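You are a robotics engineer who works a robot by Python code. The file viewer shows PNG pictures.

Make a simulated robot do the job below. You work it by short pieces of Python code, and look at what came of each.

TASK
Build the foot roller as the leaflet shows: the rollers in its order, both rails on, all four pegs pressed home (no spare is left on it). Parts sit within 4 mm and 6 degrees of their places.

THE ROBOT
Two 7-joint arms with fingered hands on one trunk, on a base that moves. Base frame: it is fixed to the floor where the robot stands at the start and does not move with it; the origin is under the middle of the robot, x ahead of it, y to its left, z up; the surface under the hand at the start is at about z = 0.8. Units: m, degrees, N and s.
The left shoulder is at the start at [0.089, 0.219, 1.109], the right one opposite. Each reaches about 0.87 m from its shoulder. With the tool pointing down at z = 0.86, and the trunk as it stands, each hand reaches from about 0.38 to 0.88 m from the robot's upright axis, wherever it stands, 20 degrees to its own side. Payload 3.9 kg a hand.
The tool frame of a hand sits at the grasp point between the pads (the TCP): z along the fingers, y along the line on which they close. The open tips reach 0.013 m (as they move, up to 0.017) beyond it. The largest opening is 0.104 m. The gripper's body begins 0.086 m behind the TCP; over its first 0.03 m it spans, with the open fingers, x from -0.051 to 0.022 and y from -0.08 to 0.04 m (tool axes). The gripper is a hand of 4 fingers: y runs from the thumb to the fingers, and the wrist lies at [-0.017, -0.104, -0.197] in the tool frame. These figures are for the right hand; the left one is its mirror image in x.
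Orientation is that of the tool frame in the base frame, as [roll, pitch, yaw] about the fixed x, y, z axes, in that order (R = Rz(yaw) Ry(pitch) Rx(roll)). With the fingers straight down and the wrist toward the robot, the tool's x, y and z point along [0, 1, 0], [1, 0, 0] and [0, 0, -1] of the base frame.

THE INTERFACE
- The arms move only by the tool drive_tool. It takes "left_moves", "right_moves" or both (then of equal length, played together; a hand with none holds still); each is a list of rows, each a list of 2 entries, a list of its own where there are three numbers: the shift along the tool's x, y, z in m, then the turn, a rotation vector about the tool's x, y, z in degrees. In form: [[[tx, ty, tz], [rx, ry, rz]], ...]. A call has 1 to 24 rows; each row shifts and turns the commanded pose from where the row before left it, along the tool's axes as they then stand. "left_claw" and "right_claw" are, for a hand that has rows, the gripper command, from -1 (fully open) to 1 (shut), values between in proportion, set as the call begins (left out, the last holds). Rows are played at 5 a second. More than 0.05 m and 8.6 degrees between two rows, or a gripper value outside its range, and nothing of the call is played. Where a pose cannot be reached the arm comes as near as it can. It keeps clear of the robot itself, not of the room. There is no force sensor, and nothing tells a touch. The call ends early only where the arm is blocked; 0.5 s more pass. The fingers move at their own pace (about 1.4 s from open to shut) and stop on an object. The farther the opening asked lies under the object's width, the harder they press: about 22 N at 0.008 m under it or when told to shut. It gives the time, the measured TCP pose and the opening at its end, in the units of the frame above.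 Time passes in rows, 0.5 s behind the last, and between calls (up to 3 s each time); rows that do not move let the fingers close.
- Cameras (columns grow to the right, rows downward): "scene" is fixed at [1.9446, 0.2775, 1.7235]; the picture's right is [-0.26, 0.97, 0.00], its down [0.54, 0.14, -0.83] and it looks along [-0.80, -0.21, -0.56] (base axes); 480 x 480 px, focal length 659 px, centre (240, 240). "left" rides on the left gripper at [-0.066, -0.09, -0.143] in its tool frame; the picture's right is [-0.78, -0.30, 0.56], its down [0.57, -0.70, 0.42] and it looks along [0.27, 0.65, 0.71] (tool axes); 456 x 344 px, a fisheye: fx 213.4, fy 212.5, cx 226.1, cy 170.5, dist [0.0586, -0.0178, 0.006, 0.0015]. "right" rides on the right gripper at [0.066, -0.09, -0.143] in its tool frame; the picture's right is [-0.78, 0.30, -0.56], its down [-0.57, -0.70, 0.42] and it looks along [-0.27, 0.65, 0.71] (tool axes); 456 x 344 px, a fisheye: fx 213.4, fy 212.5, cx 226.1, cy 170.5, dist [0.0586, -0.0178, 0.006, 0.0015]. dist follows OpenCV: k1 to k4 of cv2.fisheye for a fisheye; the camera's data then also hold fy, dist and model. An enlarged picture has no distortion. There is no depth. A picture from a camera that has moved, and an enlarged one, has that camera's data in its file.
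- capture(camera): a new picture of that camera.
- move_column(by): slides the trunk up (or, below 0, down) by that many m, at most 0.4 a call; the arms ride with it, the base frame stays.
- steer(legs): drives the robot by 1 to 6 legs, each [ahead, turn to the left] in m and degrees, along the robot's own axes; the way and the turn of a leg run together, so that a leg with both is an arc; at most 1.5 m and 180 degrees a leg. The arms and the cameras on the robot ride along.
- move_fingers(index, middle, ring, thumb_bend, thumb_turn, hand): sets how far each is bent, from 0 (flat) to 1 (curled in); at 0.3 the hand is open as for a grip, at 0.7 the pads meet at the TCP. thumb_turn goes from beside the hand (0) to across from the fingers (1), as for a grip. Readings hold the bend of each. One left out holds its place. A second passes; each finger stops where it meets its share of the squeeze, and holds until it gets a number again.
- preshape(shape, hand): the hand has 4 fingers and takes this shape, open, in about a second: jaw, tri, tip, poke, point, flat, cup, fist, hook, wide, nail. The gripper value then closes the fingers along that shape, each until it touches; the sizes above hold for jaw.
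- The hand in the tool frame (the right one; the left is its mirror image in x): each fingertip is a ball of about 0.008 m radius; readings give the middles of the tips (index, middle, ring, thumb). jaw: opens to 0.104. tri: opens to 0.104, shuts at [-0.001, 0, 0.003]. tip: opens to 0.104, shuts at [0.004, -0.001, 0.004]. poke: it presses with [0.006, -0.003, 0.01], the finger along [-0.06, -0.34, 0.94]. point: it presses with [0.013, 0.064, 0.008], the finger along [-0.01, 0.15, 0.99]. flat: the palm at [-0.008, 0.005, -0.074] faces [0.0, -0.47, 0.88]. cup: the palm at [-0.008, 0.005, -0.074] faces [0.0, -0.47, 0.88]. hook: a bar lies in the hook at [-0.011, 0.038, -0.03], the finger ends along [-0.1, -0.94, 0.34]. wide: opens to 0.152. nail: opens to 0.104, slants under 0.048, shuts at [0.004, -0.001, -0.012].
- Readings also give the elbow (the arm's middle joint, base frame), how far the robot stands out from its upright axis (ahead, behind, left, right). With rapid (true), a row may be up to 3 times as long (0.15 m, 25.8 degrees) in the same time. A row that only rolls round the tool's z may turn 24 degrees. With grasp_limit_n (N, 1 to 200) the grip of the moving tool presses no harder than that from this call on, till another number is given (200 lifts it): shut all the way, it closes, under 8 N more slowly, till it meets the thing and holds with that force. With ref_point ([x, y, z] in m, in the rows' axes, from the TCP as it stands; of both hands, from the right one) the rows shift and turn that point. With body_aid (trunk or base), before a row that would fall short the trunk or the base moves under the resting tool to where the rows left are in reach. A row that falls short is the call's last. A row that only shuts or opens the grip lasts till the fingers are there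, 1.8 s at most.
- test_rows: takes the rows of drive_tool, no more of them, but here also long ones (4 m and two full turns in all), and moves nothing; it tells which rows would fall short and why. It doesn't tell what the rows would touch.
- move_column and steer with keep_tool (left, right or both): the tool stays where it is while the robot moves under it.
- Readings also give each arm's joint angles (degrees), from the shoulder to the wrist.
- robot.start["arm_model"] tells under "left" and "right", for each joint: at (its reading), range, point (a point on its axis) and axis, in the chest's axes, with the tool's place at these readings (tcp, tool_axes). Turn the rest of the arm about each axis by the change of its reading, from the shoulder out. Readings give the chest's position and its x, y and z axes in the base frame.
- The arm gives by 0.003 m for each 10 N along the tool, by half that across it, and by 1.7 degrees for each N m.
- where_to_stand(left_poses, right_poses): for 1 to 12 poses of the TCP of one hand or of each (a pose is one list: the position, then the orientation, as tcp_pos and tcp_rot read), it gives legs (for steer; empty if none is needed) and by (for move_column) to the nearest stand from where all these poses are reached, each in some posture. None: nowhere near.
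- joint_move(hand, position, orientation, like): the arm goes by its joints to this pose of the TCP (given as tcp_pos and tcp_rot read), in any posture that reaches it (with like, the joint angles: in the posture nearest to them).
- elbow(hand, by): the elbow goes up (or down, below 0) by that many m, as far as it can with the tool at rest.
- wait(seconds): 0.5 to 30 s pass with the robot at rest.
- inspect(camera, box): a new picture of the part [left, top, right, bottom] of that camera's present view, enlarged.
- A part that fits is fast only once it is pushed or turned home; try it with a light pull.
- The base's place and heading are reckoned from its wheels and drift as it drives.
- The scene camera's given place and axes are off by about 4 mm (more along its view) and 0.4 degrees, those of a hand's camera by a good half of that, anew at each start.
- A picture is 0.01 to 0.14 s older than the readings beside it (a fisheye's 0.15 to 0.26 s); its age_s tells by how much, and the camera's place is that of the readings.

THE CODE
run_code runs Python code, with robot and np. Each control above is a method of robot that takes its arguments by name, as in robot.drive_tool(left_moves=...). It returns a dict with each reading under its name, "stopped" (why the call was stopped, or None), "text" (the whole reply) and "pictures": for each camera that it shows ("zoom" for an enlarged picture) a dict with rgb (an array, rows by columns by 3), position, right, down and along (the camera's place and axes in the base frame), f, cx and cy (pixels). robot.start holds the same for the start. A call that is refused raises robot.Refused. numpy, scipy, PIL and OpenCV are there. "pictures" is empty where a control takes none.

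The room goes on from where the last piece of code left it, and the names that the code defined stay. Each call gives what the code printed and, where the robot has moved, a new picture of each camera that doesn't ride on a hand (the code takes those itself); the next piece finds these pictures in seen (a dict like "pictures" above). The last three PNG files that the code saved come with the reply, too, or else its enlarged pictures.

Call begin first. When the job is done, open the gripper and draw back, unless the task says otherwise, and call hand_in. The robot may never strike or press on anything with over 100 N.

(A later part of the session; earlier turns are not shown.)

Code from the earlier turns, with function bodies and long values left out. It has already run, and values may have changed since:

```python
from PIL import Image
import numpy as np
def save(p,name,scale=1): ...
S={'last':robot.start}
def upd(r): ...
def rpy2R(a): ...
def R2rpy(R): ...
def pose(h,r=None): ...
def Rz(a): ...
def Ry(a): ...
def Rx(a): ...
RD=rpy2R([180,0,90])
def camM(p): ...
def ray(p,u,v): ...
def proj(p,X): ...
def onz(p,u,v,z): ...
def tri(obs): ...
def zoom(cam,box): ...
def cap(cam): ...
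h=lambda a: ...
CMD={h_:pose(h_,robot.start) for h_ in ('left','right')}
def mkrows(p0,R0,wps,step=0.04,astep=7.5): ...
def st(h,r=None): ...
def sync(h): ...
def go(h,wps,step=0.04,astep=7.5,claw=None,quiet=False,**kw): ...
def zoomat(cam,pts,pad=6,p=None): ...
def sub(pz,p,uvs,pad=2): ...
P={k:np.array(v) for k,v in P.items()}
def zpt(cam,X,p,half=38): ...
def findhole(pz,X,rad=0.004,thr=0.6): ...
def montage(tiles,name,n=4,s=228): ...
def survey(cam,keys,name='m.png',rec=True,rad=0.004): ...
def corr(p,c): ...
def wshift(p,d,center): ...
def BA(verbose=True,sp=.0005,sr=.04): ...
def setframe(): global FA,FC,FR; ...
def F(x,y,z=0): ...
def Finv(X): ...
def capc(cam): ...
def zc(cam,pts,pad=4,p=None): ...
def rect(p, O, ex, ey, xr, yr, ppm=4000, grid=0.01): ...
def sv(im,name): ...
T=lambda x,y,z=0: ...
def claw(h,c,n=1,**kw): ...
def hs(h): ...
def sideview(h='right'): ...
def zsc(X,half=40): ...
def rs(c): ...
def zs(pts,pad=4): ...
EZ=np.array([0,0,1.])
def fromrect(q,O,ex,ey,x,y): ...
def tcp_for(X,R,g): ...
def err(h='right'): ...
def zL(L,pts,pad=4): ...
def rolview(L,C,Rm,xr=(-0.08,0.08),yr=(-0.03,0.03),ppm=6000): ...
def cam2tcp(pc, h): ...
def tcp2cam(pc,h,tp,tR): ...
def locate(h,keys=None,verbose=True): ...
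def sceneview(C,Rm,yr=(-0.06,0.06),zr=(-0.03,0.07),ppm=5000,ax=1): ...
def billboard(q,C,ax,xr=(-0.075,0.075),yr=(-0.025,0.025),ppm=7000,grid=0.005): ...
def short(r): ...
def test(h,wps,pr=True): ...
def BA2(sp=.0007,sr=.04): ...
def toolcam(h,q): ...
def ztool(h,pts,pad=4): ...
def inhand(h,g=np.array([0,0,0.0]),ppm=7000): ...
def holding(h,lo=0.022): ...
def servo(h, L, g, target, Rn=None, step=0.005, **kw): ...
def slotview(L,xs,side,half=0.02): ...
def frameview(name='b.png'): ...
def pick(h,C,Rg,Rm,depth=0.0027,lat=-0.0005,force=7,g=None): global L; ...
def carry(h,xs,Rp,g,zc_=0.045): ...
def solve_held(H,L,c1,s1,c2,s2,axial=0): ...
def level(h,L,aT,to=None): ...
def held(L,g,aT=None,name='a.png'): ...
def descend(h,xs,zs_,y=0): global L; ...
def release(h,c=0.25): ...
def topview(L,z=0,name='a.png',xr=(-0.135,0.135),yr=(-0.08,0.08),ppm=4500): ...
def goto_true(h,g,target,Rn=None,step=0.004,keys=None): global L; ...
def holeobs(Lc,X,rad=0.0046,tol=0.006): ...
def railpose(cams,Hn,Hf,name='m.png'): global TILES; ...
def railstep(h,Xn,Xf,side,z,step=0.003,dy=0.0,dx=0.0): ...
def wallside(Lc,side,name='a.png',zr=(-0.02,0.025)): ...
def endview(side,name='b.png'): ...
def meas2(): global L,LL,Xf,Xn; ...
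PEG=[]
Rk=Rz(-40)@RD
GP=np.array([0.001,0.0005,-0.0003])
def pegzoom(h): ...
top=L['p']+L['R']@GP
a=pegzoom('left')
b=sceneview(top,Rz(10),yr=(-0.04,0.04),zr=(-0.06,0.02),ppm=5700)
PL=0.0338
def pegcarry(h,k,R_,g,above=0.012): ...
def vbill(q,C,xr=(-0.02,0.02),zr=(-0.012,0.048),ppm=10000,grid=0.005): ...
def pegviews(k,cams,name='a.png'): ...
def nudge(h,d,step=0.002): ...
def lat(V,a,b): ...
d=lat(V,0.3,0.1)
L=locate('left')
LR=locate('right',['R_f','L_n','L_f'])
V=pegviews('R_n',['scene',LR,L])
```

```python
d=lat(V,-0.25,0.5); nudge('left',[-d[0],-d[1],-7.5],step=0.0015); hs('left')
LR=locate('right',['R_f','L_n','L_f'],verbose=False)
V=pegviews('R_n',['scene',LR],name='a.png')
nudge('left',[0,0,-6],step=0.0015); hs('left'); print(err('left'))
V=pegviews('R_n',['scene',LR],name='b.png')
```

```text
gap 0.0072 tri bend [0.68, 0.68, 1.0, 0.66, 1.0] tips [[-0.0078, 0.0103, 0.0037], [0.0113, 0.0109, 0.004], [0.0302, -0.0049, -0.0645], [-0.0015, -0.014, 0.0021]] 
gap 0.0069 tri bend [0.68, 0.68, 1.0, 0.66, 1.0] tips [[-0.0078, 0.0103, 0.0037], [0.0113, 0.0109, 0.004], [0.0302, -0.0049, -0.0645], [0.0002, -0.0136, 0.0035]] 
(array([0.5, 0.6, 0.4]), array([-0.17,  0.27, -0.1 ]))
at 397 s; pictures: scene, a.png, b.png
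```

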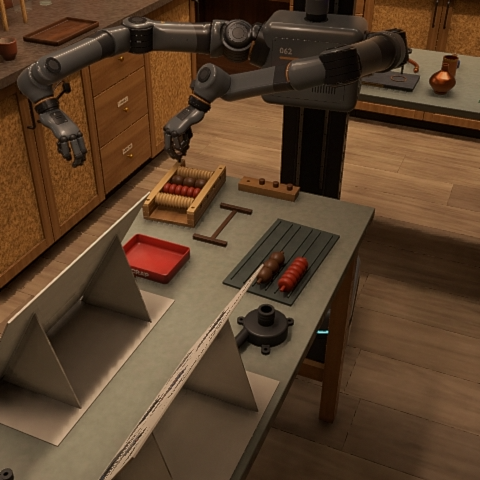

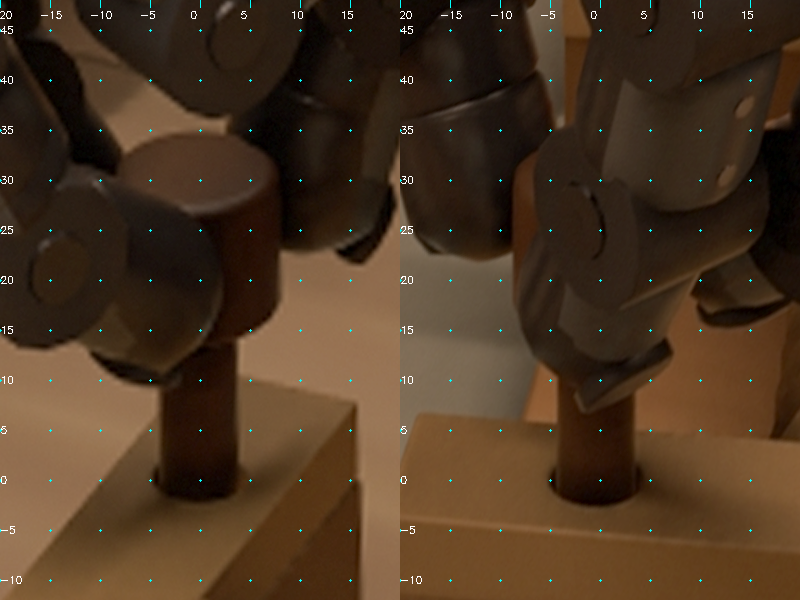

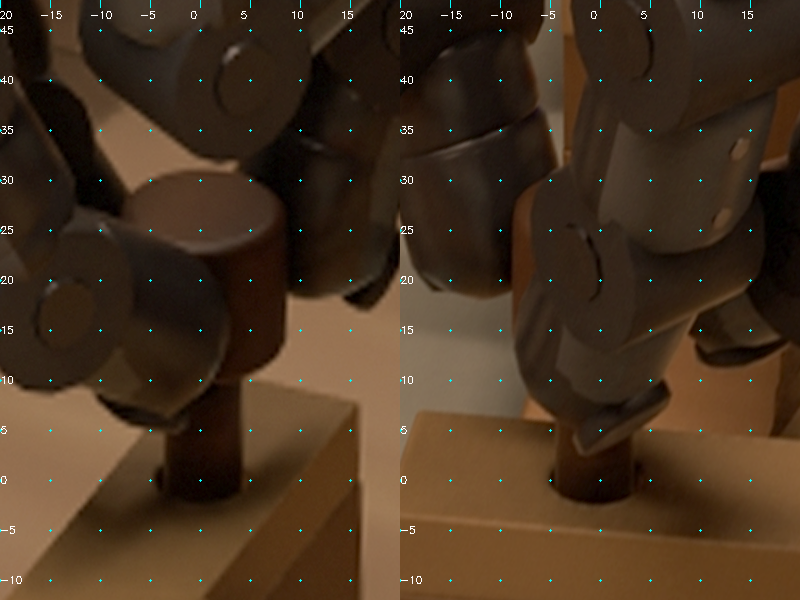

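```python
nudge('left',[0,-0.2,-3],step=0.001); hs('left'); print(err('left'))
LR=locate('right',['R_f','L_n','L_f'],verbose=False)
V=pegviews('R_n',['scene',LR],name='a.png')
```

```text
gap 0.0069 tri bend [0.68, 0.68, 1.0, 0.66, 1.0] tips [[-0.0078, 0.0103, 0.0037], [0.0113, 0.0109, 0.004], [0.0302, -0.0049, -0.0645], [0.0002, -0.0136, 0.0035]] 
(array([ 0.7, -0.7, -0.5]), array([-0.09,  0.21, -0.2 ]))
at 398 s; pictures: scene, a.png
```

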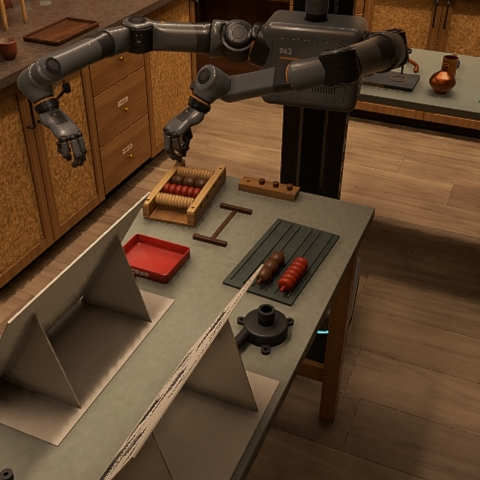

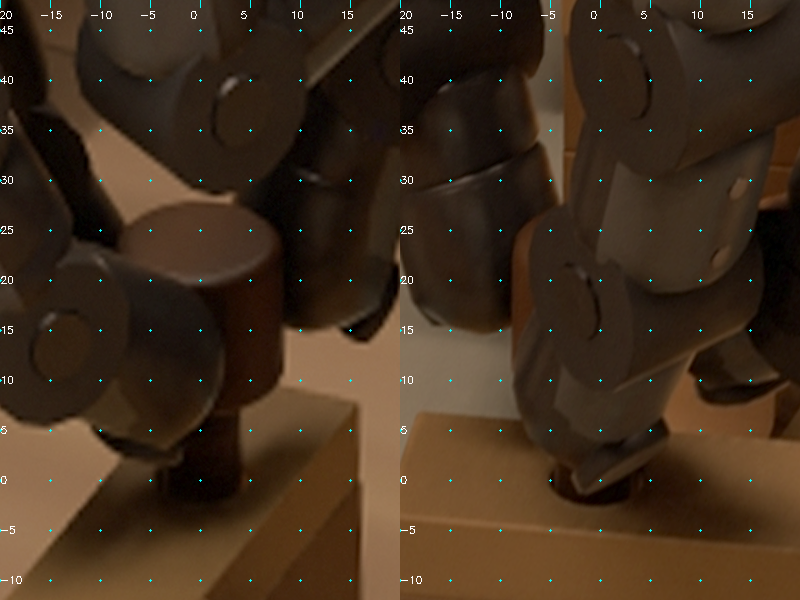

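```python
nudge('left',[0,0,-4],step=0.001); hs('left'); print(err('left'))
V=pegviews('R_n',['scene',LR],name='a.png')
nudge('left',[0,0,-3],step=0.001); hs('left'); print(err('left'))
V=pegviews('R_n',['scene',LR],name='b.png')
```

```text
gap 0.0069 tri bend [0.68, 0.68, 1.0, 0.66, 1.0] tips [[-0.0078, 0.0103, 0.0037], [0.0113, 0.0109, 0.004], [0.0302, -0.0049, -0.0645], [0.0002, -0.0136, 0.0035]] 
(array([ 1.3, -0.3,  0.7]), array([-0.09,  0.21, -0.2 ]))
gap 0.0069 tri bend [0.68, 0.68, 1.0, 0.66, 1.0] tips [[-0.0078, 0.0103, 0.0037], [0.0113, 0.0109, 0.004], [0.0302, -0.0049, -0.0645], [0.0002, -0.0136, 0.0035]] 
(array([ 0.4, -0. ,  1.5]), array([-0.23,  0.19, -0.2 ]))
at 401 s; pictures: scene, a.png, b.png
```

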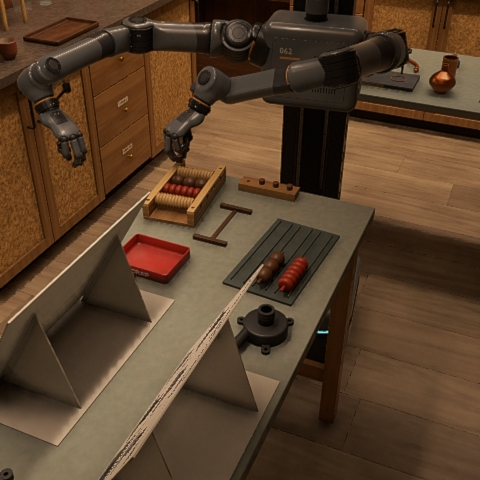

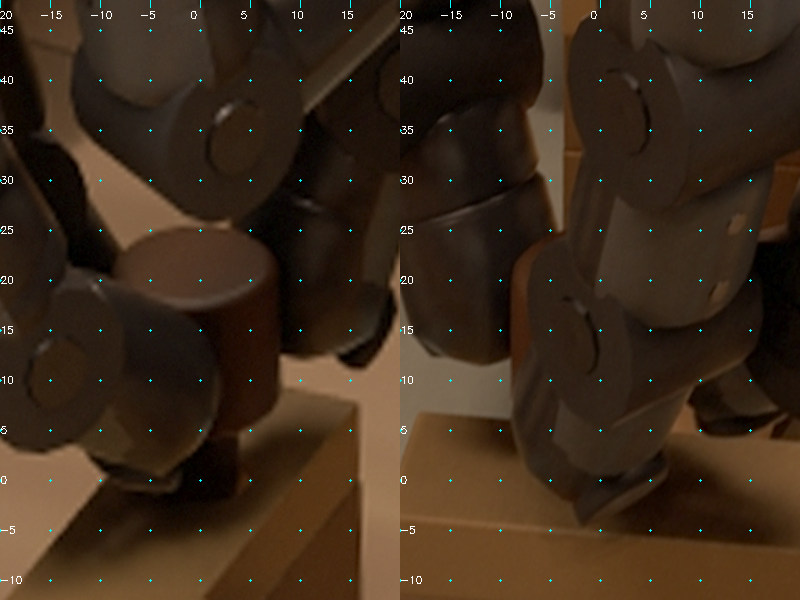

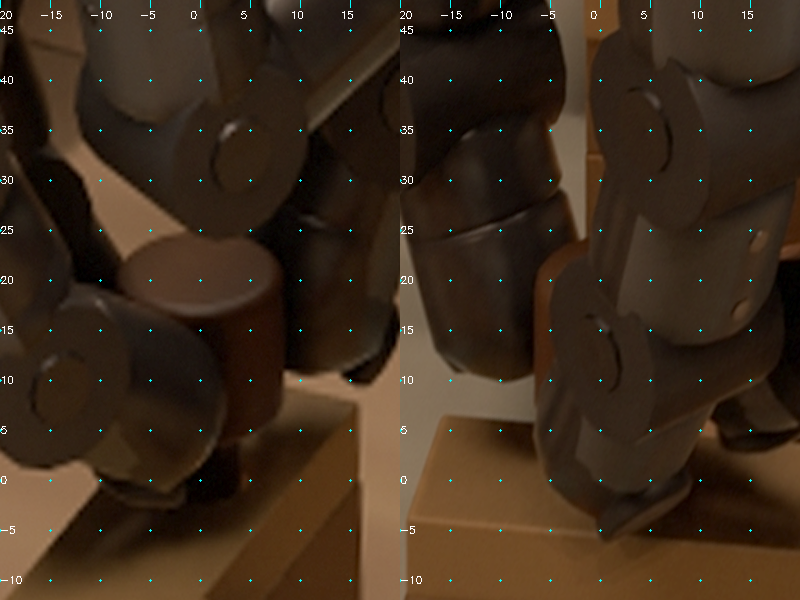

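```python
nudge('left',[0,0,1.5]); claw('left',0.5)
go('left',(CMD['left'][0]+[0,0,0.016],None),step=0.004,quiet=True)
go('left',(CMD['left'][0]+[0,0,0.04],None),step=0.015,quiet=True); upd(robot.wait(seconds=0.5))
LR=locate('right',['R_f','L_n','L_f']); V=pegviews('R_n',['scene',LR],name='a.png')
def pegpick(h,i,R_,g):
    global L
    t=tcp_for(PEG[i],R_,g)
    go(h,[(t+[0,0,0.085],R_),(t+[0,0,0.04],R_)],step=0.02,quiet=True); upd(robot.wait(seconds=0.5))
    L=locate(h)
    goto_true(h,g,PEG[i]+[0,0,0.016],step=0.006)
    q=zL(L,[PEG[i]+[x,y,0] for x in (-0.02,0.02) for y in (-0.02,0.02)]); a=rect(q,PEG[i],np.array([1.,0,0]),np.array([0,1.,0]),(-0.03,0.03),(-0.03,0.03),ppm=8000,grid=0.005)
    goto_true(h,g,PEG[i]+[0,0,0.005],step=0.004)
    goto_true(h,g,PEG[i]+[0,0,-0.0005],step=0.0025)
    b=sceneview(PEG[i],Rz(10),yr=(-0.04,0.04),zr=(-0.03,0.03),ppm=8000)
    sv(np.hstack([a[:480],b[:480]]),'b.png')
pegpick('left',1,Rk,GP)
```

```text
gap 0.0242 tri bend [0.59, 0.6, 0.95, 0.61, 1.0] tips [[-0.0091, 0.0216, 0.0033], [0.0107, 0.0212, 0.004], [0.03, -0.0064, -0.0539], [0.0004, -0.0224, 0.0017]] 
locate ['R_f', 'L_f'] d [ 1.16 -0.72  0.08  0.02 -0.   -0.04] maxres 0.7
   vision-cmd [ 2.9 -1.2  0.6] [ 0.18 -0.32  0.14]  reading-cmd [ 2.6 -0.8 -0.9] [ 0.3  -0.29  0.1 ]
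locate ['R_f', 'L_n', 'L_f'] d [ 0.45 -0.81  0.66  0.    0.01 -0.01] maxres 0.7
   vision-cmd [ 0.6 -0.5 -4.5] [-0.12  0.28 -0.16]  reading-cmd [ 1.1 -0.2 -3.4] [-0.02  0.28 -0.2 ]
3 left to go mm [-0.3 -0.3 -0.1] gap 0.0236
3 left to go mm [ 0.4 -0.5 -0.7] gap 0.0236
3 left to go mm [-0.8 -0.5 -0.2] gap 0.0236
at 415 s; pictures: scene, a.png, b.png
```

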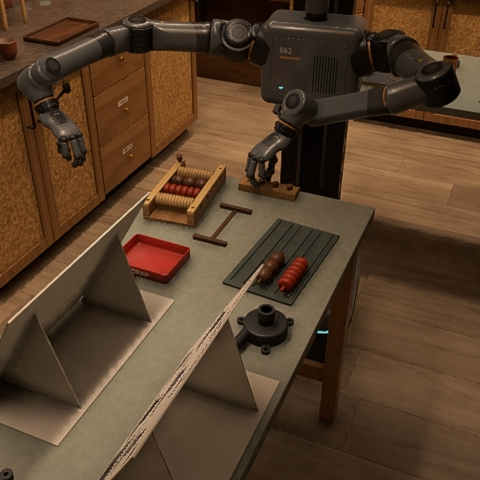

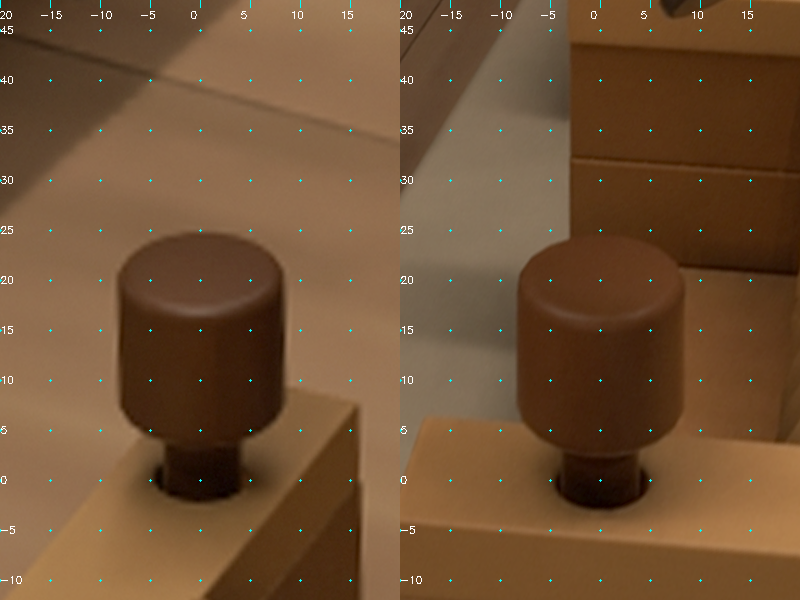

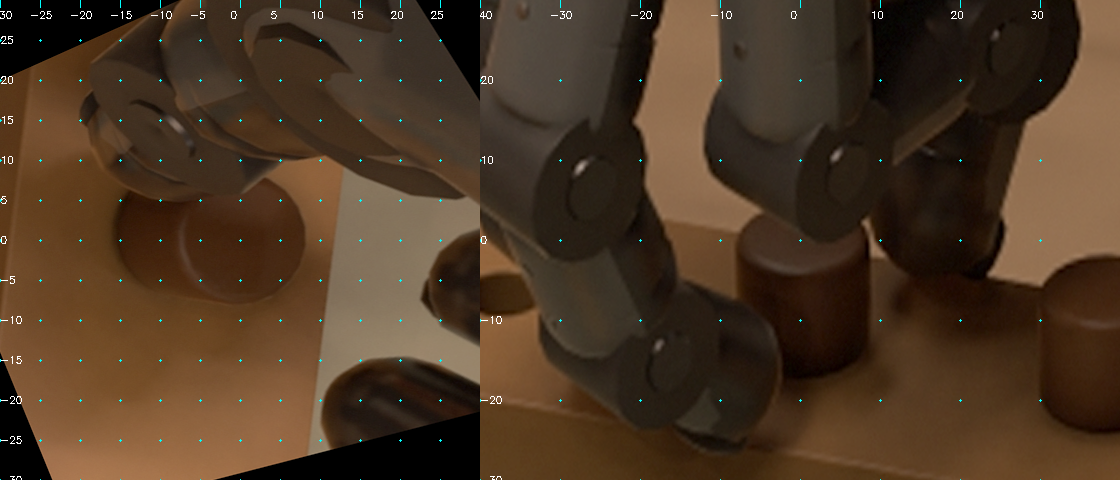

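```python
def peglift(h,i,g):
    global L
    claw(h,1.0,grasp_limit_n=6); upd(robot.wait(seconds=0.8)); hs(h); holding(h,0.003)
    go(h,(CMD[h][0]+[0,0,0.032],None),step=0.0025,quiet=True); upd(robot.wait(seconds=0.5)); hs(h); holding(h,0.003)
    top=PEG[i]+[0,0,0.032]
    sv(sceneview(top,Rz(10),yr=(-0.04,0.04),zr=(-0.06,0.02),ppm=5700),'b.png')
peglift('left',1,GP)
pegcarry('left','L_n',Rk,GP)
L=locate('left')
goto_true('left',GP,P['L_n']+[0,0,PL+0.008],step=0.005)
LR=locate('right',['R_f','L_f'])
V=pegviews('L_n',['scene',LR,L]); print([v[1] for v in V])
```

```text
gap 0.0057 tri bend [0.67, 0.68, 0.95, 0.67, 1.0] tips [[-0.0085, 0.0104, 0.0047], [0.011, 0.0101, 0.0049], [0.0296, -0.0062, -0.0549], [0.0007, -0.0158, 0.0032]] 
gap 0.0024 tri bend [0.66, 0.68, 1.0, 0.68, 1.0] tips [[-0.0085, 0.0104, 0.0047], [0.011, 0.0101, 0.0049], [0.0306, -0.0058, -0.0614], [0.0013, -0.0152, 0.0042]] 
Traceback (most recent call last):
  File "code93", line 8, in <module>
    peglift('left',1,GP)
    ~~~~~~~^^^^^^^^^^^^^
  File "code93", line 4, in peglift
    claw(h,1.0,grasp_limit_n=6); upd(robot.wait(seconds=0.8)); hs(h); holding(h,0.003)
                                                                      ~~~~~~~^^^^^^^^^
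  File "code40", line 4, in holding
    if g<lo: raise SystemExit('LOST gap %.4f'%g)
             ^^^^^^^^^^^^^^^^^^^^^^^^^^^^^^^^^^^
SystemExit: LOST gap 0.0024
at 417 s; pictures: scene
```

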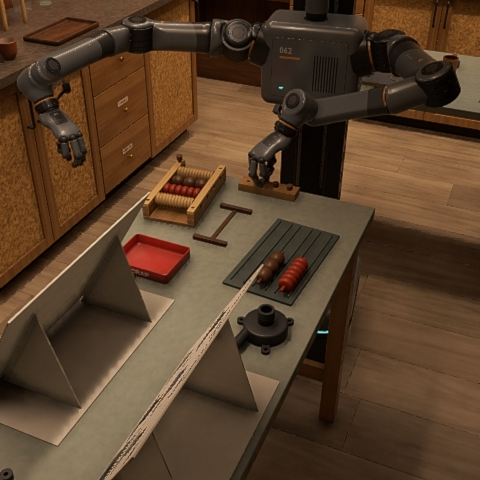

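```python
def holding(h,lo=None):
    T_=np.array(S['last'][h+'_fingertips']); d=(T_[0,1]+T_[1,1])/2-T_[3,1]
    if d<0.02: raise SystemExit('LOST tips %.4f'%d)
go('left',(CMD['left'][0]+[0,0,0.032],None),step=0.0025,quiet=True); upd(robot.wait(seconds=0.5)); hs('left'); holding('left')
sv(sceneview(PEG[1]+[0,0,0.032],Rz(10),yr=(-0.04,0.04),zr=(-0.06,0.02),ppm=5700),'b.png')
pegcarry('left','L_n',Rk,GP)
L=locate('left')
goto_true('left',GP,P['L_n']+[0,0,PL+0.008],step=0.005)
LR=locate('right',['R_f','L_f'])
V=pegviews('L_n',['scene',LR,L]); print([v[1] for v in V])
```

```text
gap 0.0041 tri bend [0.66, 0.68, 1.0, 0.68, 1.0] tips [[-0.0085, 0.0104, 0.0047], [0.011, 0.0101, 0.0049], [0.0303, -0.004, -0.064], [0.0009, -0.0149, 0.0027]] 
gap 0.0041 tri bend [0.66, 0.68, 1.0, 0.68, 1.0] tips [[-0.0085, 0.0104, 0.0047], [0.0115, 0.011, 0.0041], [0.0303, -0.004, -0.064], [0.0009, -0.0145, 0.0038]] 
locate ['R_f', 'L_n'] d [-1.1  -0.41  0.72 -0.02 -0.02 -0.01] maxres 0.5
   vision-cmd [-0.1  1.  -4.1] [-0.07  0.21 -0.22]  reading-cmd [ 0.5  0.  -2.7] [-0.02  0.28 -0.2 ]
1 left to go mm [-0.5  0.3 -0.5] gap 0.0041
locate ['R_f', 'L_f'] d [ 1.18 -0.72  0.12  0.02 -0.   -0.04] maxres 0.8
   vision-cmd [ 2.9 -1.1  0.7] [ 0.17 -0.32  0.13]  reading-cmd [ 2.7 -0.8 -0.8] [ 0.3  -0.29  0.1 ]
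[array([-0.2869,  0.958 ,  0.    ]), array([ 0.9984,  0.0574, -0.    ]), array([-0.0605, -0.9982,  0.    ])]
at 426 s; pictures: scene, b.png, a.png
```

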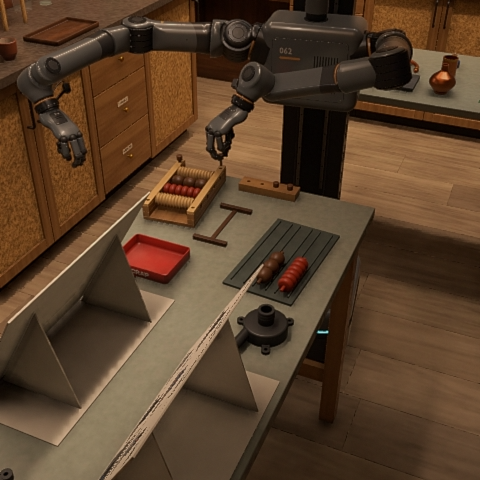

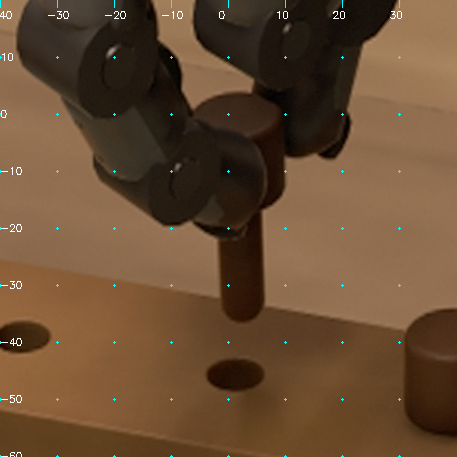

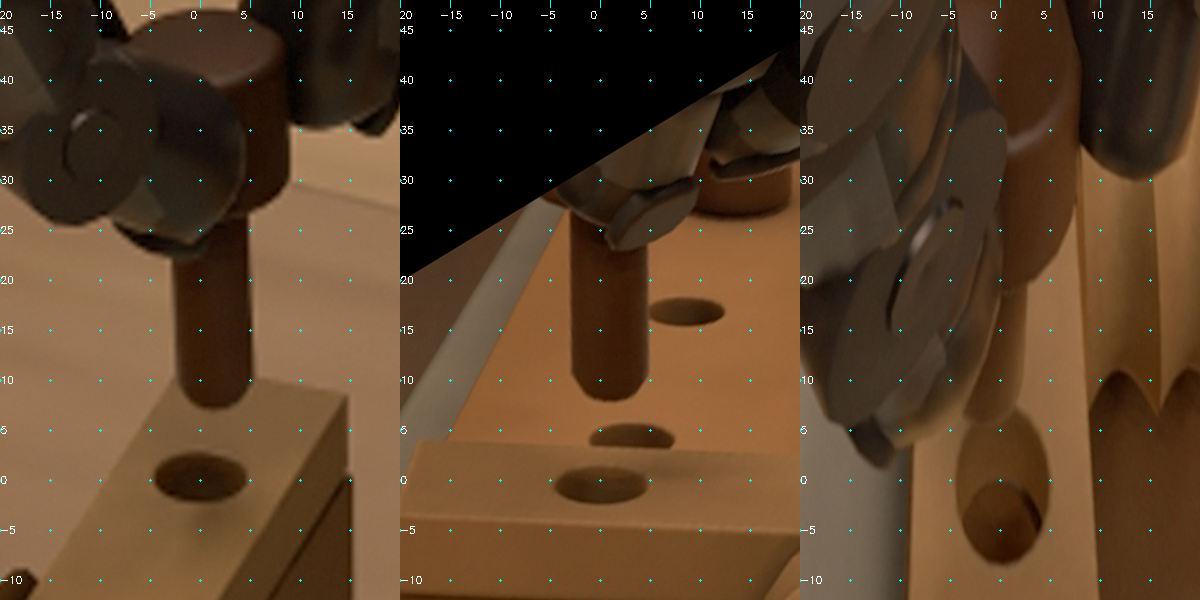

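```python
d=lat(V,1.2,0.75); print(d); nudge('left',[-d[0],-d[1],-6]); hs('left')
LR=locate('right',['R_f','L_f'],verbose=False)
V=pegviews('L_n',['scene',LR])
```

```text
[0.6677 1.4526]
gap 0.0041 tri bend [0.66, 0.68, 1.0, 0.68, 1.0] tips [[-0.0085, 0.0104, 0.0047], [0.0115, 0.011, 0.0041], [0.0303, -0.004, -0.064], [0.0009, -0.0145, 0.0038]]
at 427 s; pictures: scene, a.png
```

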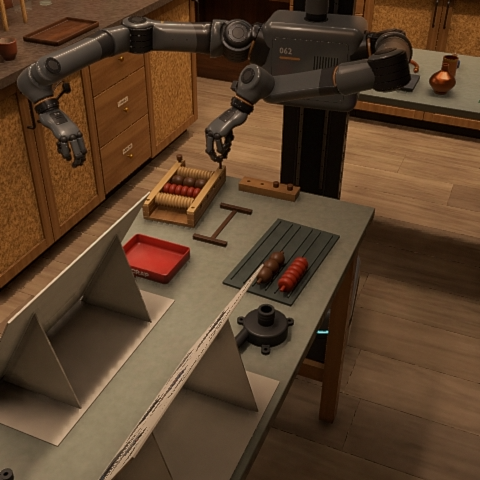

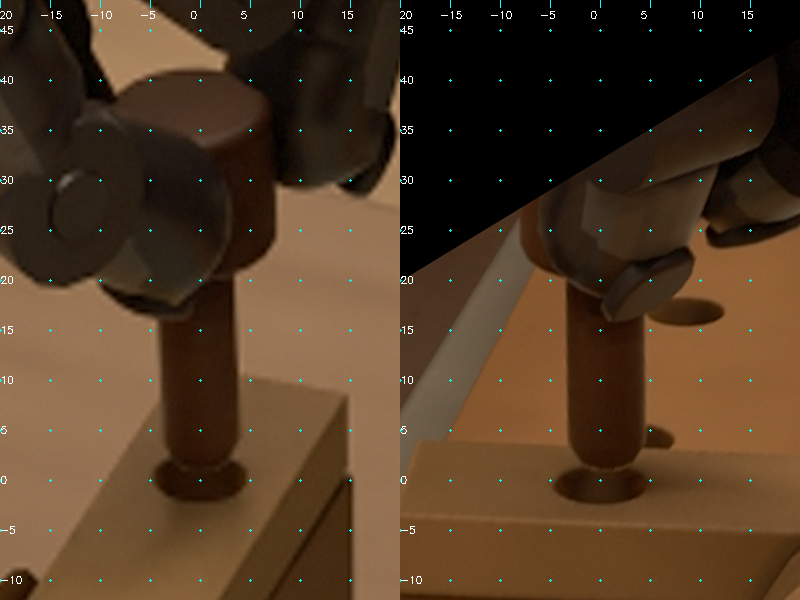

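```python
def pegstep(h,k,dzs,obs_h,keys,d0=(0,0)):
    global V
    rows=[]
    for i,dz in enumerate(dzs):
        nudge(h,[d0[0]*(i==0),d0[1]*(i==0),-dz],step=0.0013); print(err(h)[0])
        Lo=locate(obs_h,keys,verbose=False); V=pegviews(k,['scene',Lo],name='t.png'); rows.append(np.array(Image.open('t.png'))[100:540])
    sv(np.vstack(rows),'a.png')
    import os; os.remove('t.png')
pegstep('left','L_n',(7,5,4),'right',['R_f','L_f'],d0=(-0.3,0.3))
```

```text
[ 0.1  0.9 -4.3]
[ 0.  -0.4 -0.6]
[-0.2  1.2 -0.9]
at 433 s; pictures: scene, a.png
```

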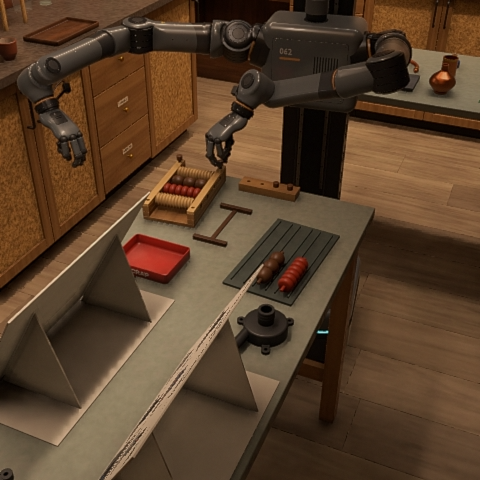

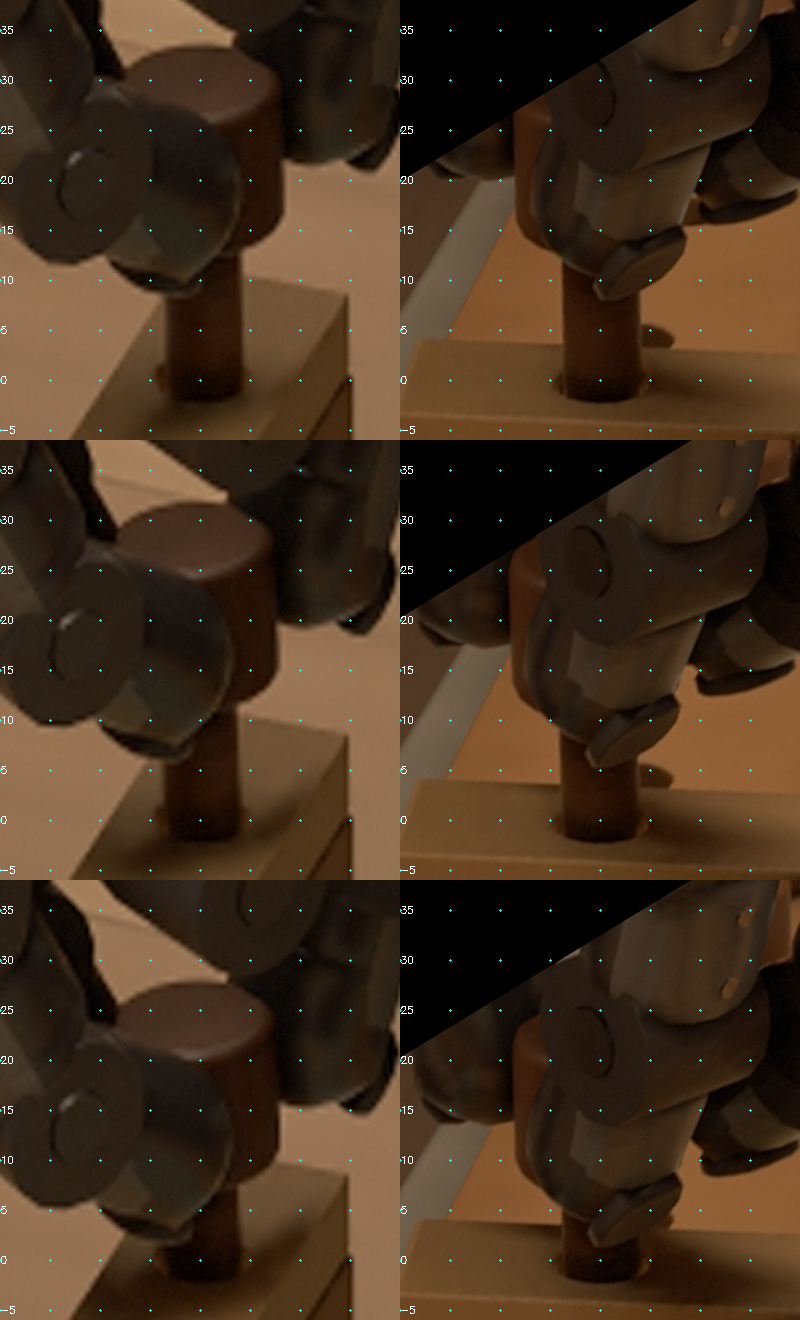

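```python
nudge('left',[0.2,0.2,-3],step=0.001)
def pegrelease(h,up=2.5):
    nudge(h,[0,0,up]); claw(h,0.5)
    go(h,(CMD[h][0]+[0,0,0.016],None),step=0.004,quiet=True)
    go(h,(CMD[h][0]+[0,0,0.04],None),step=0.015,quiet=True); upd(robot.wait(seconds=0.5))
pegrelease('left')
LM=['R_f','L_f']
LR=locate('right'); V=pegviews('L_n',['scene',LR],name='a.png')
pegpick('left',2,Rk,GP)
```

```text
gap 0.025 tri bend [0.6, 0.6, 0.96, 0.61, 1.0] tips [[-0.0094, 0.0214, 0.0032], [0.0103, 0.021, 0.0039], [0.0301, -0.007, -0.0548], [-0.0002, -0.0222, 0.003]] 
locate ['R_f', 'L_f'] d [ 1.09 -0.75  0.09  0.02 -0.   -0.04] maxres 0.8
   vision-cmd [ 2.8 -1.2  0.7] [ 0.17 -0.31  0.14]  reading-cmd [ 2.7 -0.8 -0.8] [ 0.3  -0.29  0.1 ]
locate ['R_f', 'L_f'] d [-0.35 -0.58  0.87 -0.03 -0.01 -0.02] maxres 0.6
   vision-cmd [ 0.9  1.2 -4.8] [-0.23  0.03 -0.49]  reading-cmd [ 1.4  1.6 -3.4] [-0.21 -0.09 -0.4 ]
2 left to go mm [-0.3  0.2 -0.5] gap 0.0247
2 left to go mm [ 1.2  0.2 -0.3] gap 0.0247
1 left to go mm [-0.7  0.6 -0.6] gap 0.0247
at 448 s; pictures: scene, a.png, b.png
```

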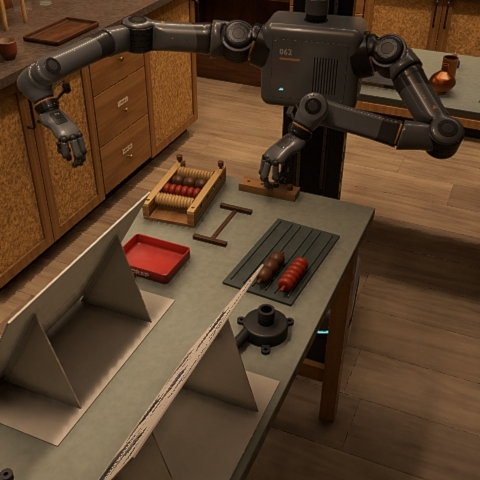

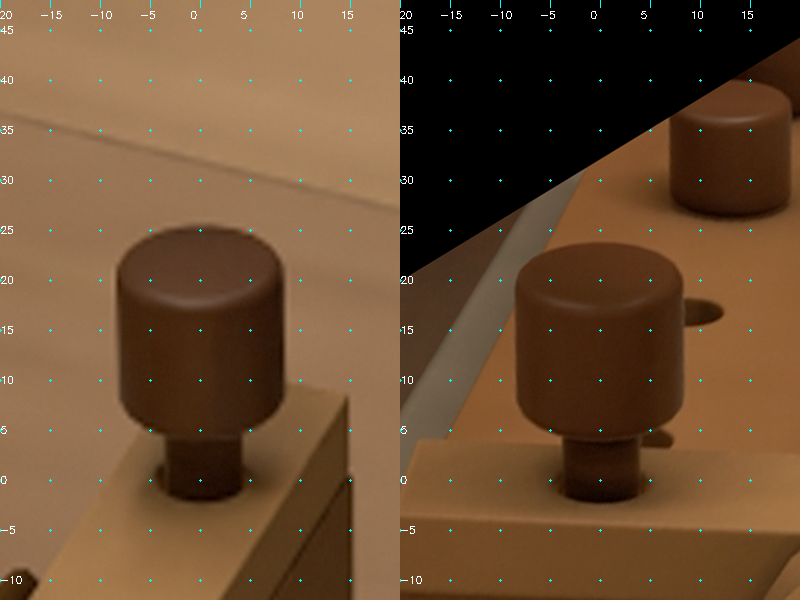

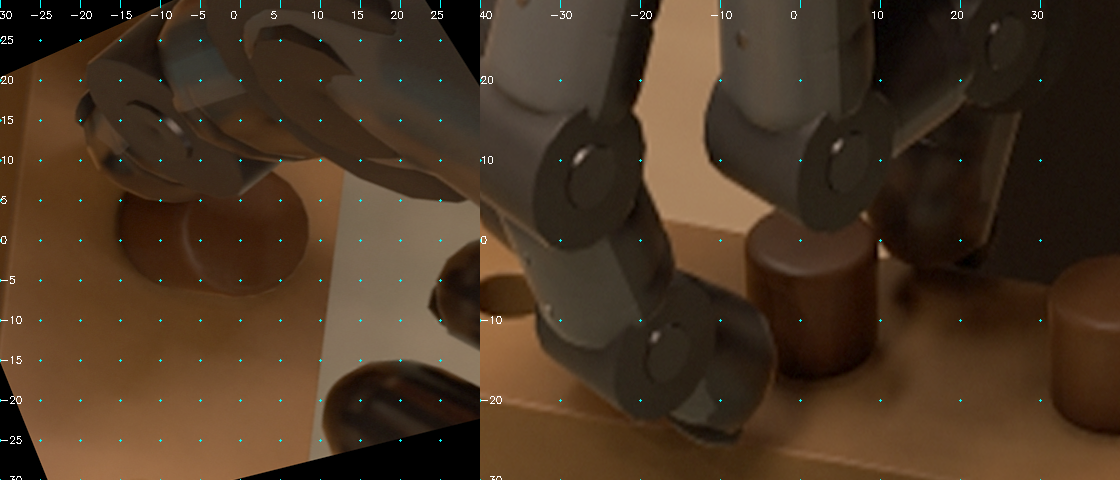

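```python
nudge('left',[-0.3,1.2,-0.5])
PEG[2]=PEG[2]+[0,0.0013,0]; PEG[3]=PEG[3]+[0,0.0015,0]
peglift('left',2,GP)
pegcarry('left','L_f',Rk,GP)
L=locate('left')
goto_true('left',GP,P['L_f']+[0,0,PL+0.008],step=0.005,keys=['R_f'])
LR=locate('right',['R_f'])
V=pegviews('L_f',['scene',LR,L]); print([v[1] for v in V])
```

```text
gap 0.0027 tri bend [0.66, 0.66, 0.95, 0.68, 1.0] tips [[-0.0073, 0.0099, 0.0052], [0.0113, 0.0116, 0.0052], [0.0306, -0.0068, -0.054], [0.0, -0.0151, 0.0048]] 
gap 0.0064 tri bend [0.68, 0.67, 0.99, 0.67, 1.0] tips [[-0.0078, 0.0091, 0.0042], [0.0112, 0.0121, 0.0035], [0.0301, -0.0075, -0.0602], [0.0003, -0.0142, 0.0031]] 
gap 0.0056 tri bend [0.68, 0.67, 1.0, 0.67, 1.0] tips [[-0.0085, 0.0091, 0.0044], [0.0112, 0.0121, 0.0035], [0.029, -0.0034, -0.0635], [0.0003, -0.0142, 0.0031]] 
gap 0.0057 tri bend [0.68, 0.67, 1.0, 0.67, 1.0] tips [[-0.0081, 0.0087, 0.0039], [0.0112, 0.0121, 0.0035], [0.029, -0.0034, -0.0635], [0.001, -0.014, 0.0032]] 
locate ['R_f', 'L_f'] d [-0.59 -0.36  1.1  -0.01  0.   -0.01] maxres 0.4
   vision-cmd [ 0.7  1.7 -4.7] [-0.03  0.12  0.02]  reading-cmd [-0.  -0.1 -4.9] [-0.08  0.06  0.1 ]
1 left to go mm [0.8 0.7 0.6] gap 0.0057
locate ['R_f'] d [ 1.2  -0.63 -0.   -0.   -0.   -0.02] maxres 0.3
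   vision-cmd [ 3.  -1.   0.6] [ 0.15 -0.31  0.15]  reading-cmd [ 2.7 -0.7 -0.8] [ 0.3  -0.29  0.1 ]
[array([-0.3343,  0.9425,  0.    ]), array([ 0.9092, -0.4164,  0.    ]), array([-0.0545, -0.9985,  0.    ])]
at 462 s; pictures: scene, b.png, a.png
```

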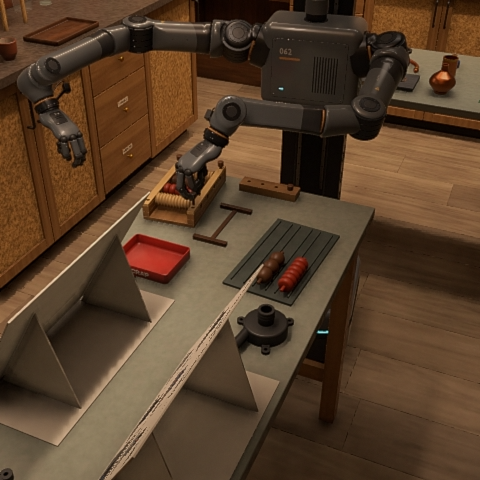

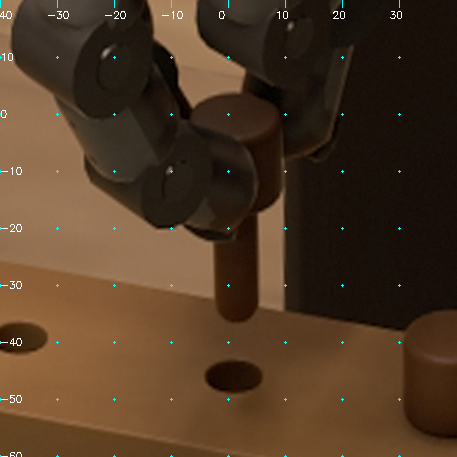

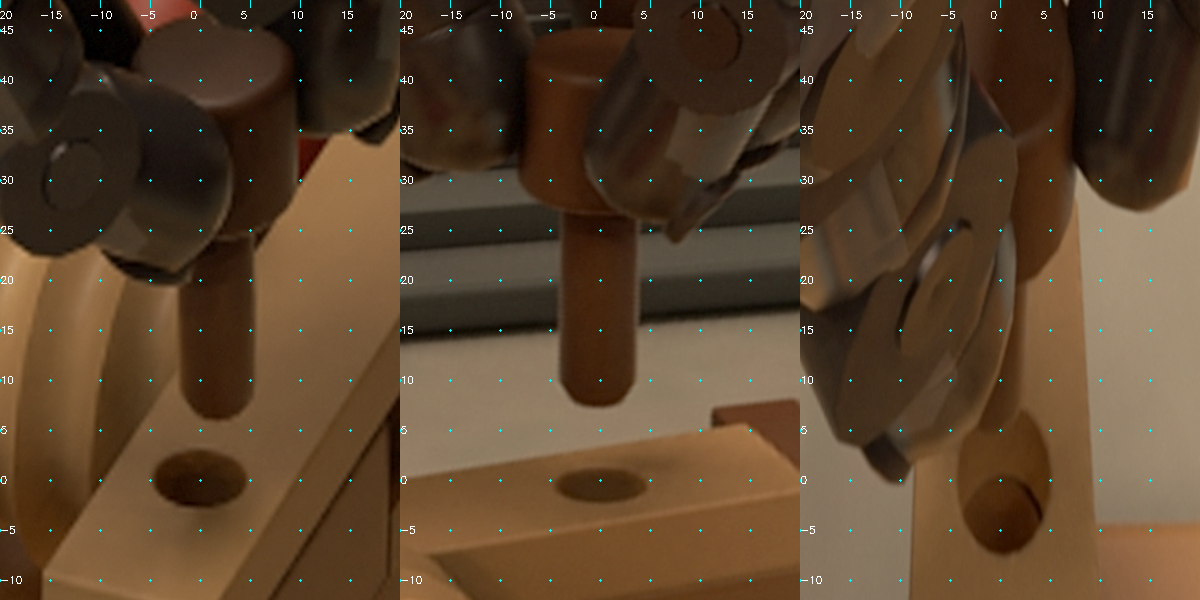

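```python
d=lat(V,1.7,-0.4); print(d); nudge('left',[-d[0],-d[1],-5.5]); hs('left')
LR=locate('right',['R_f'],verbose=False)
V=pegviews('L_f',['scene',LR])
```

```text
[0.461  1.9673]
gap 0.006 tri bend [0.68, 0.67, 1.0, 0.67, 1.0] tips [[-0.0073, 0.0107, 0.0045], [0.0112, 0.0121, 0.0035], [0.029, -0.0034, -0.0635], [0.0003, -0.014, 0.0031]]
at 463 s; pictures: scene, a.png
```

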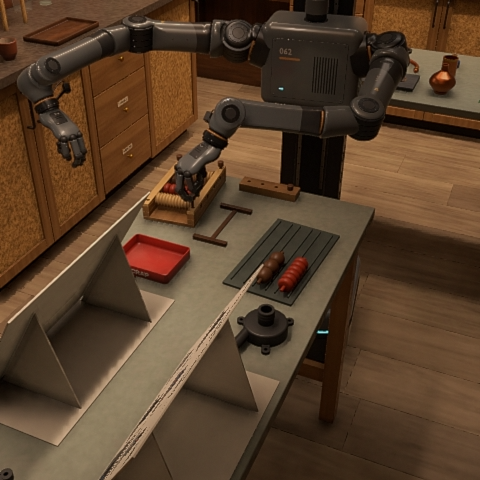

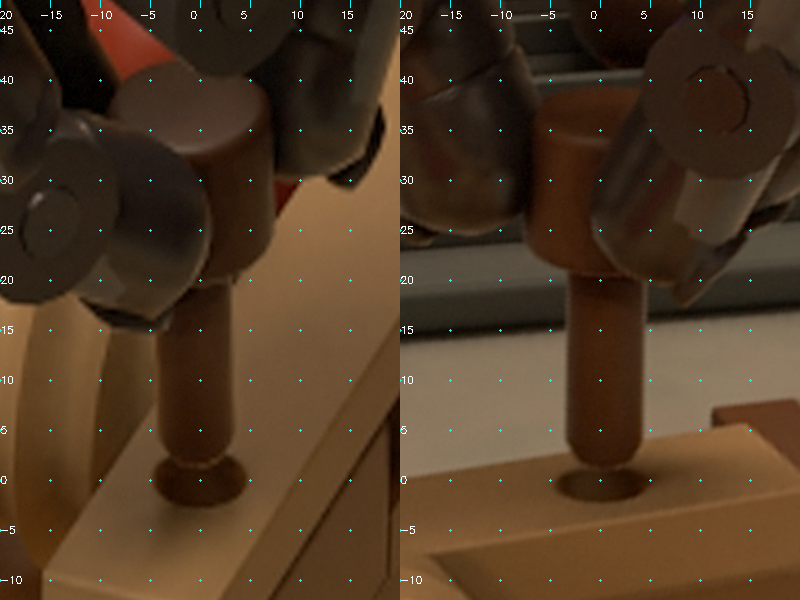

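```python
pegstep('left','L_f',(7,6,4),'right',['R_f'],d0=(0.1,0.4))
```

```text
[ 0.2  0.8 -3.3]
[-0.3  0.3 -1.6]
[ 0.4  0.7 -2.2]
at 469 s; pictures: scene, a.png
```

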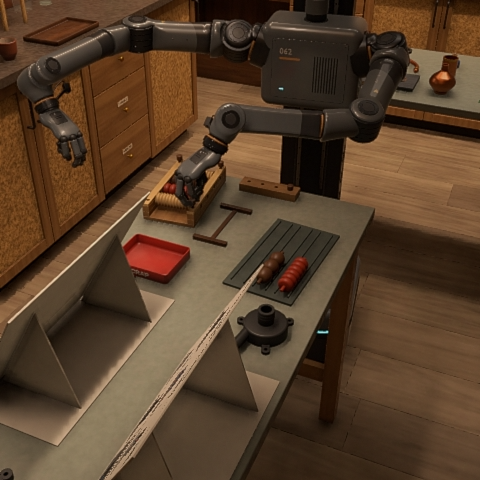

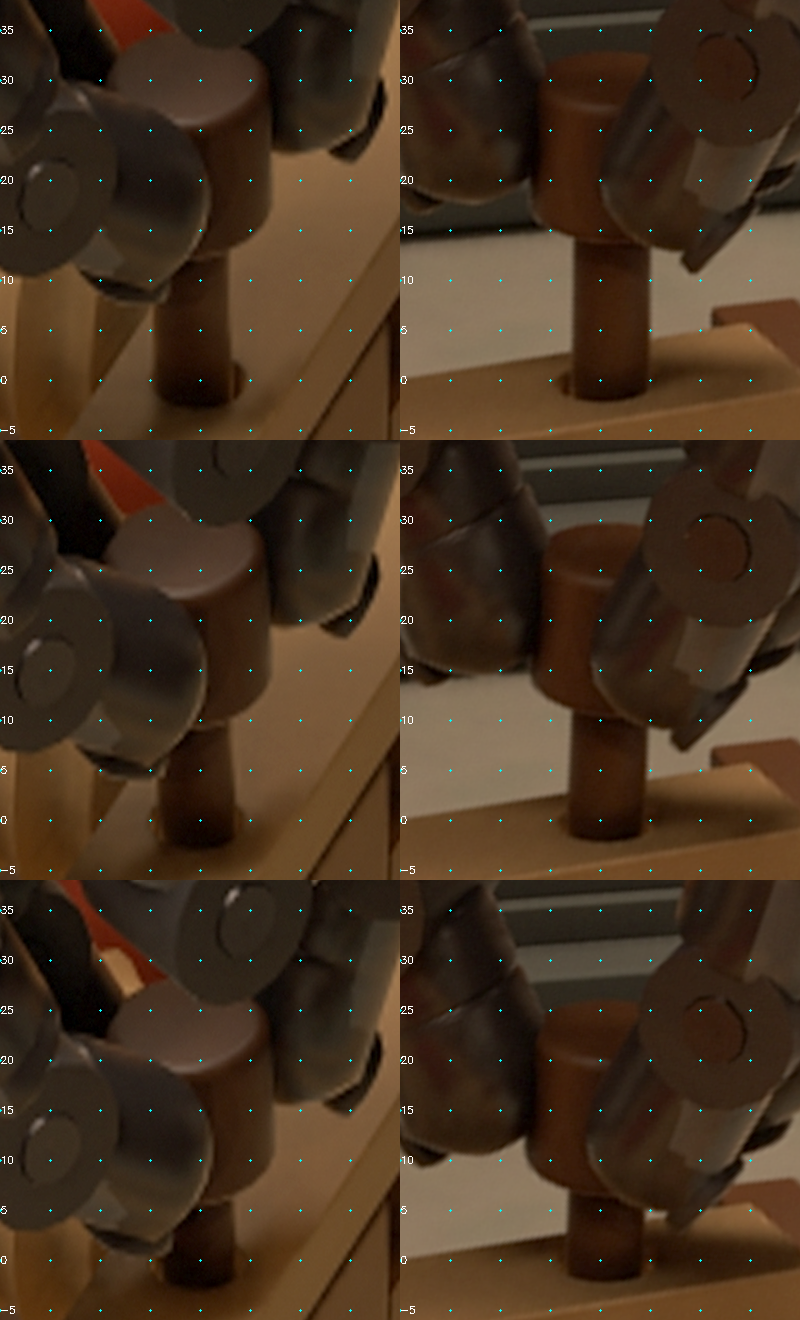

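```python
nudge('left',[-0.2,0.7,-2.5],step=0.001)
pegrelease('left')
LM=['R_f']
LR=locate('right'); V=pegviews('L_f',['scene',LR],name='a.png')
for yaw in (-10,-20,-30,-40,-50):
    R_=Rz(yaw)@RD; print(yaw,end=' '); test('left',[(P['R_f']+[0.003,-0.003,0.065],R_),(P['R_f']+[0.003,-0.003,0.012],R_)])
R_=Rz(80)@RD; test('right',[([0.52,-0.5,1.0],Rz(60)@RD),([0.45,-0.1,0.97],R_),(PEG[3]+[0,0,0.085],R_),(PEG[3],R_),(PEG[3]+[0,0,0.085],R_),(P['R_f']+[0,0,0.06],Rz(40)@RD),(P['R_f']+[0,0,0.012],Rz(40)@RD)])
```

```text
gap 0.0246 tri bend [0.59, 0.6, 0.96, 0.61, 1.0] tips [[-0.0087, 0.0208, 0.0048], [0.0114, 0.0206, 0.0044], [0.0299, -0.007, -0.0549], [0.0002, -0.0226, 0.0024]] 
locate ['R_f'] d [ 1.16 -0.52  0.12  0.   -0.   -0.02] maxres 0.3
   vision-cmd [ 3.  -1.   0.6] [ 0.16 -0.31  0.16]  reading-cmd [ 2.7 -0.8 -0.9] [ 0.3  -0.29  0.1 ]
-10 left hand would fall short: row 1, 2 (row 1: the arm would meet the robot's body; short by 0.027 m and 7.0 degrees; no clear posture reaches the last pose from here; it does with the base 0.1 m ahead and 0.0 to the left; it does with the tool turned by [-25.0, -17.0, 0.0] degrees about the base axes; with body_aid the robot look
-20 left hand would fall short: row 1, 2 (row 1: the arm would meet the robot's body; short by 0.019 m and 3.0 degrees; no clear posture reaches the last pose from here; it does with the base 0.1 m ahead and 0.0 to the left; it does with the tool turned by [-10.0, -28.0, 0.0] degrees about the base axes; with body_aid the robot look
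-30 left hand would fall short: row 1, 2 (row 1: the arm would meet the robot's body; short by 0.013 m and 1.0 degrees; no clear posture reaches the last pose from here; it does with the base 0.1 m ahead and 0.0 to the left; it does with the tool turned by [-15.0, -26.0, 0.0] degrees about the base axes; with body_aid the robot look
-40 left hand would fall short: row 1, 2 (row 1: the arm would meet the robot's body; short by 0.009 m and 0.0 degrees; no clear posture reaches the last pose from here; it does with the base 0.1 m ahead and 0.0 to the left; it does with the tool turned by [3.0, -30.0, 0.0] degrees about the base axes; with body_aid the robot looks 
-50 left hand would fall short: row 1, 2 (row 1: the arm would meet the robot's body; short by 0.01 m and 1.0 degrees; no clear posture reaches the last pose from here; it does with the base 0.1 m ahead and 0.0 to the left; it does with the tool turned by [-3.0, -30.0, 0.0] degrees about the base axes; with body_aid the robot looks 
right hand would fall short: row 2, 3, 4, 5, 6 (row 2: the arm would meet the other arm; short by 0.078 m and 4.0 degrees; another posture of the arm reaches the last pose; with body_aid the robot looks for a place from which the rows are in reach)
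at 476 s; pictures: scene, a.png
```

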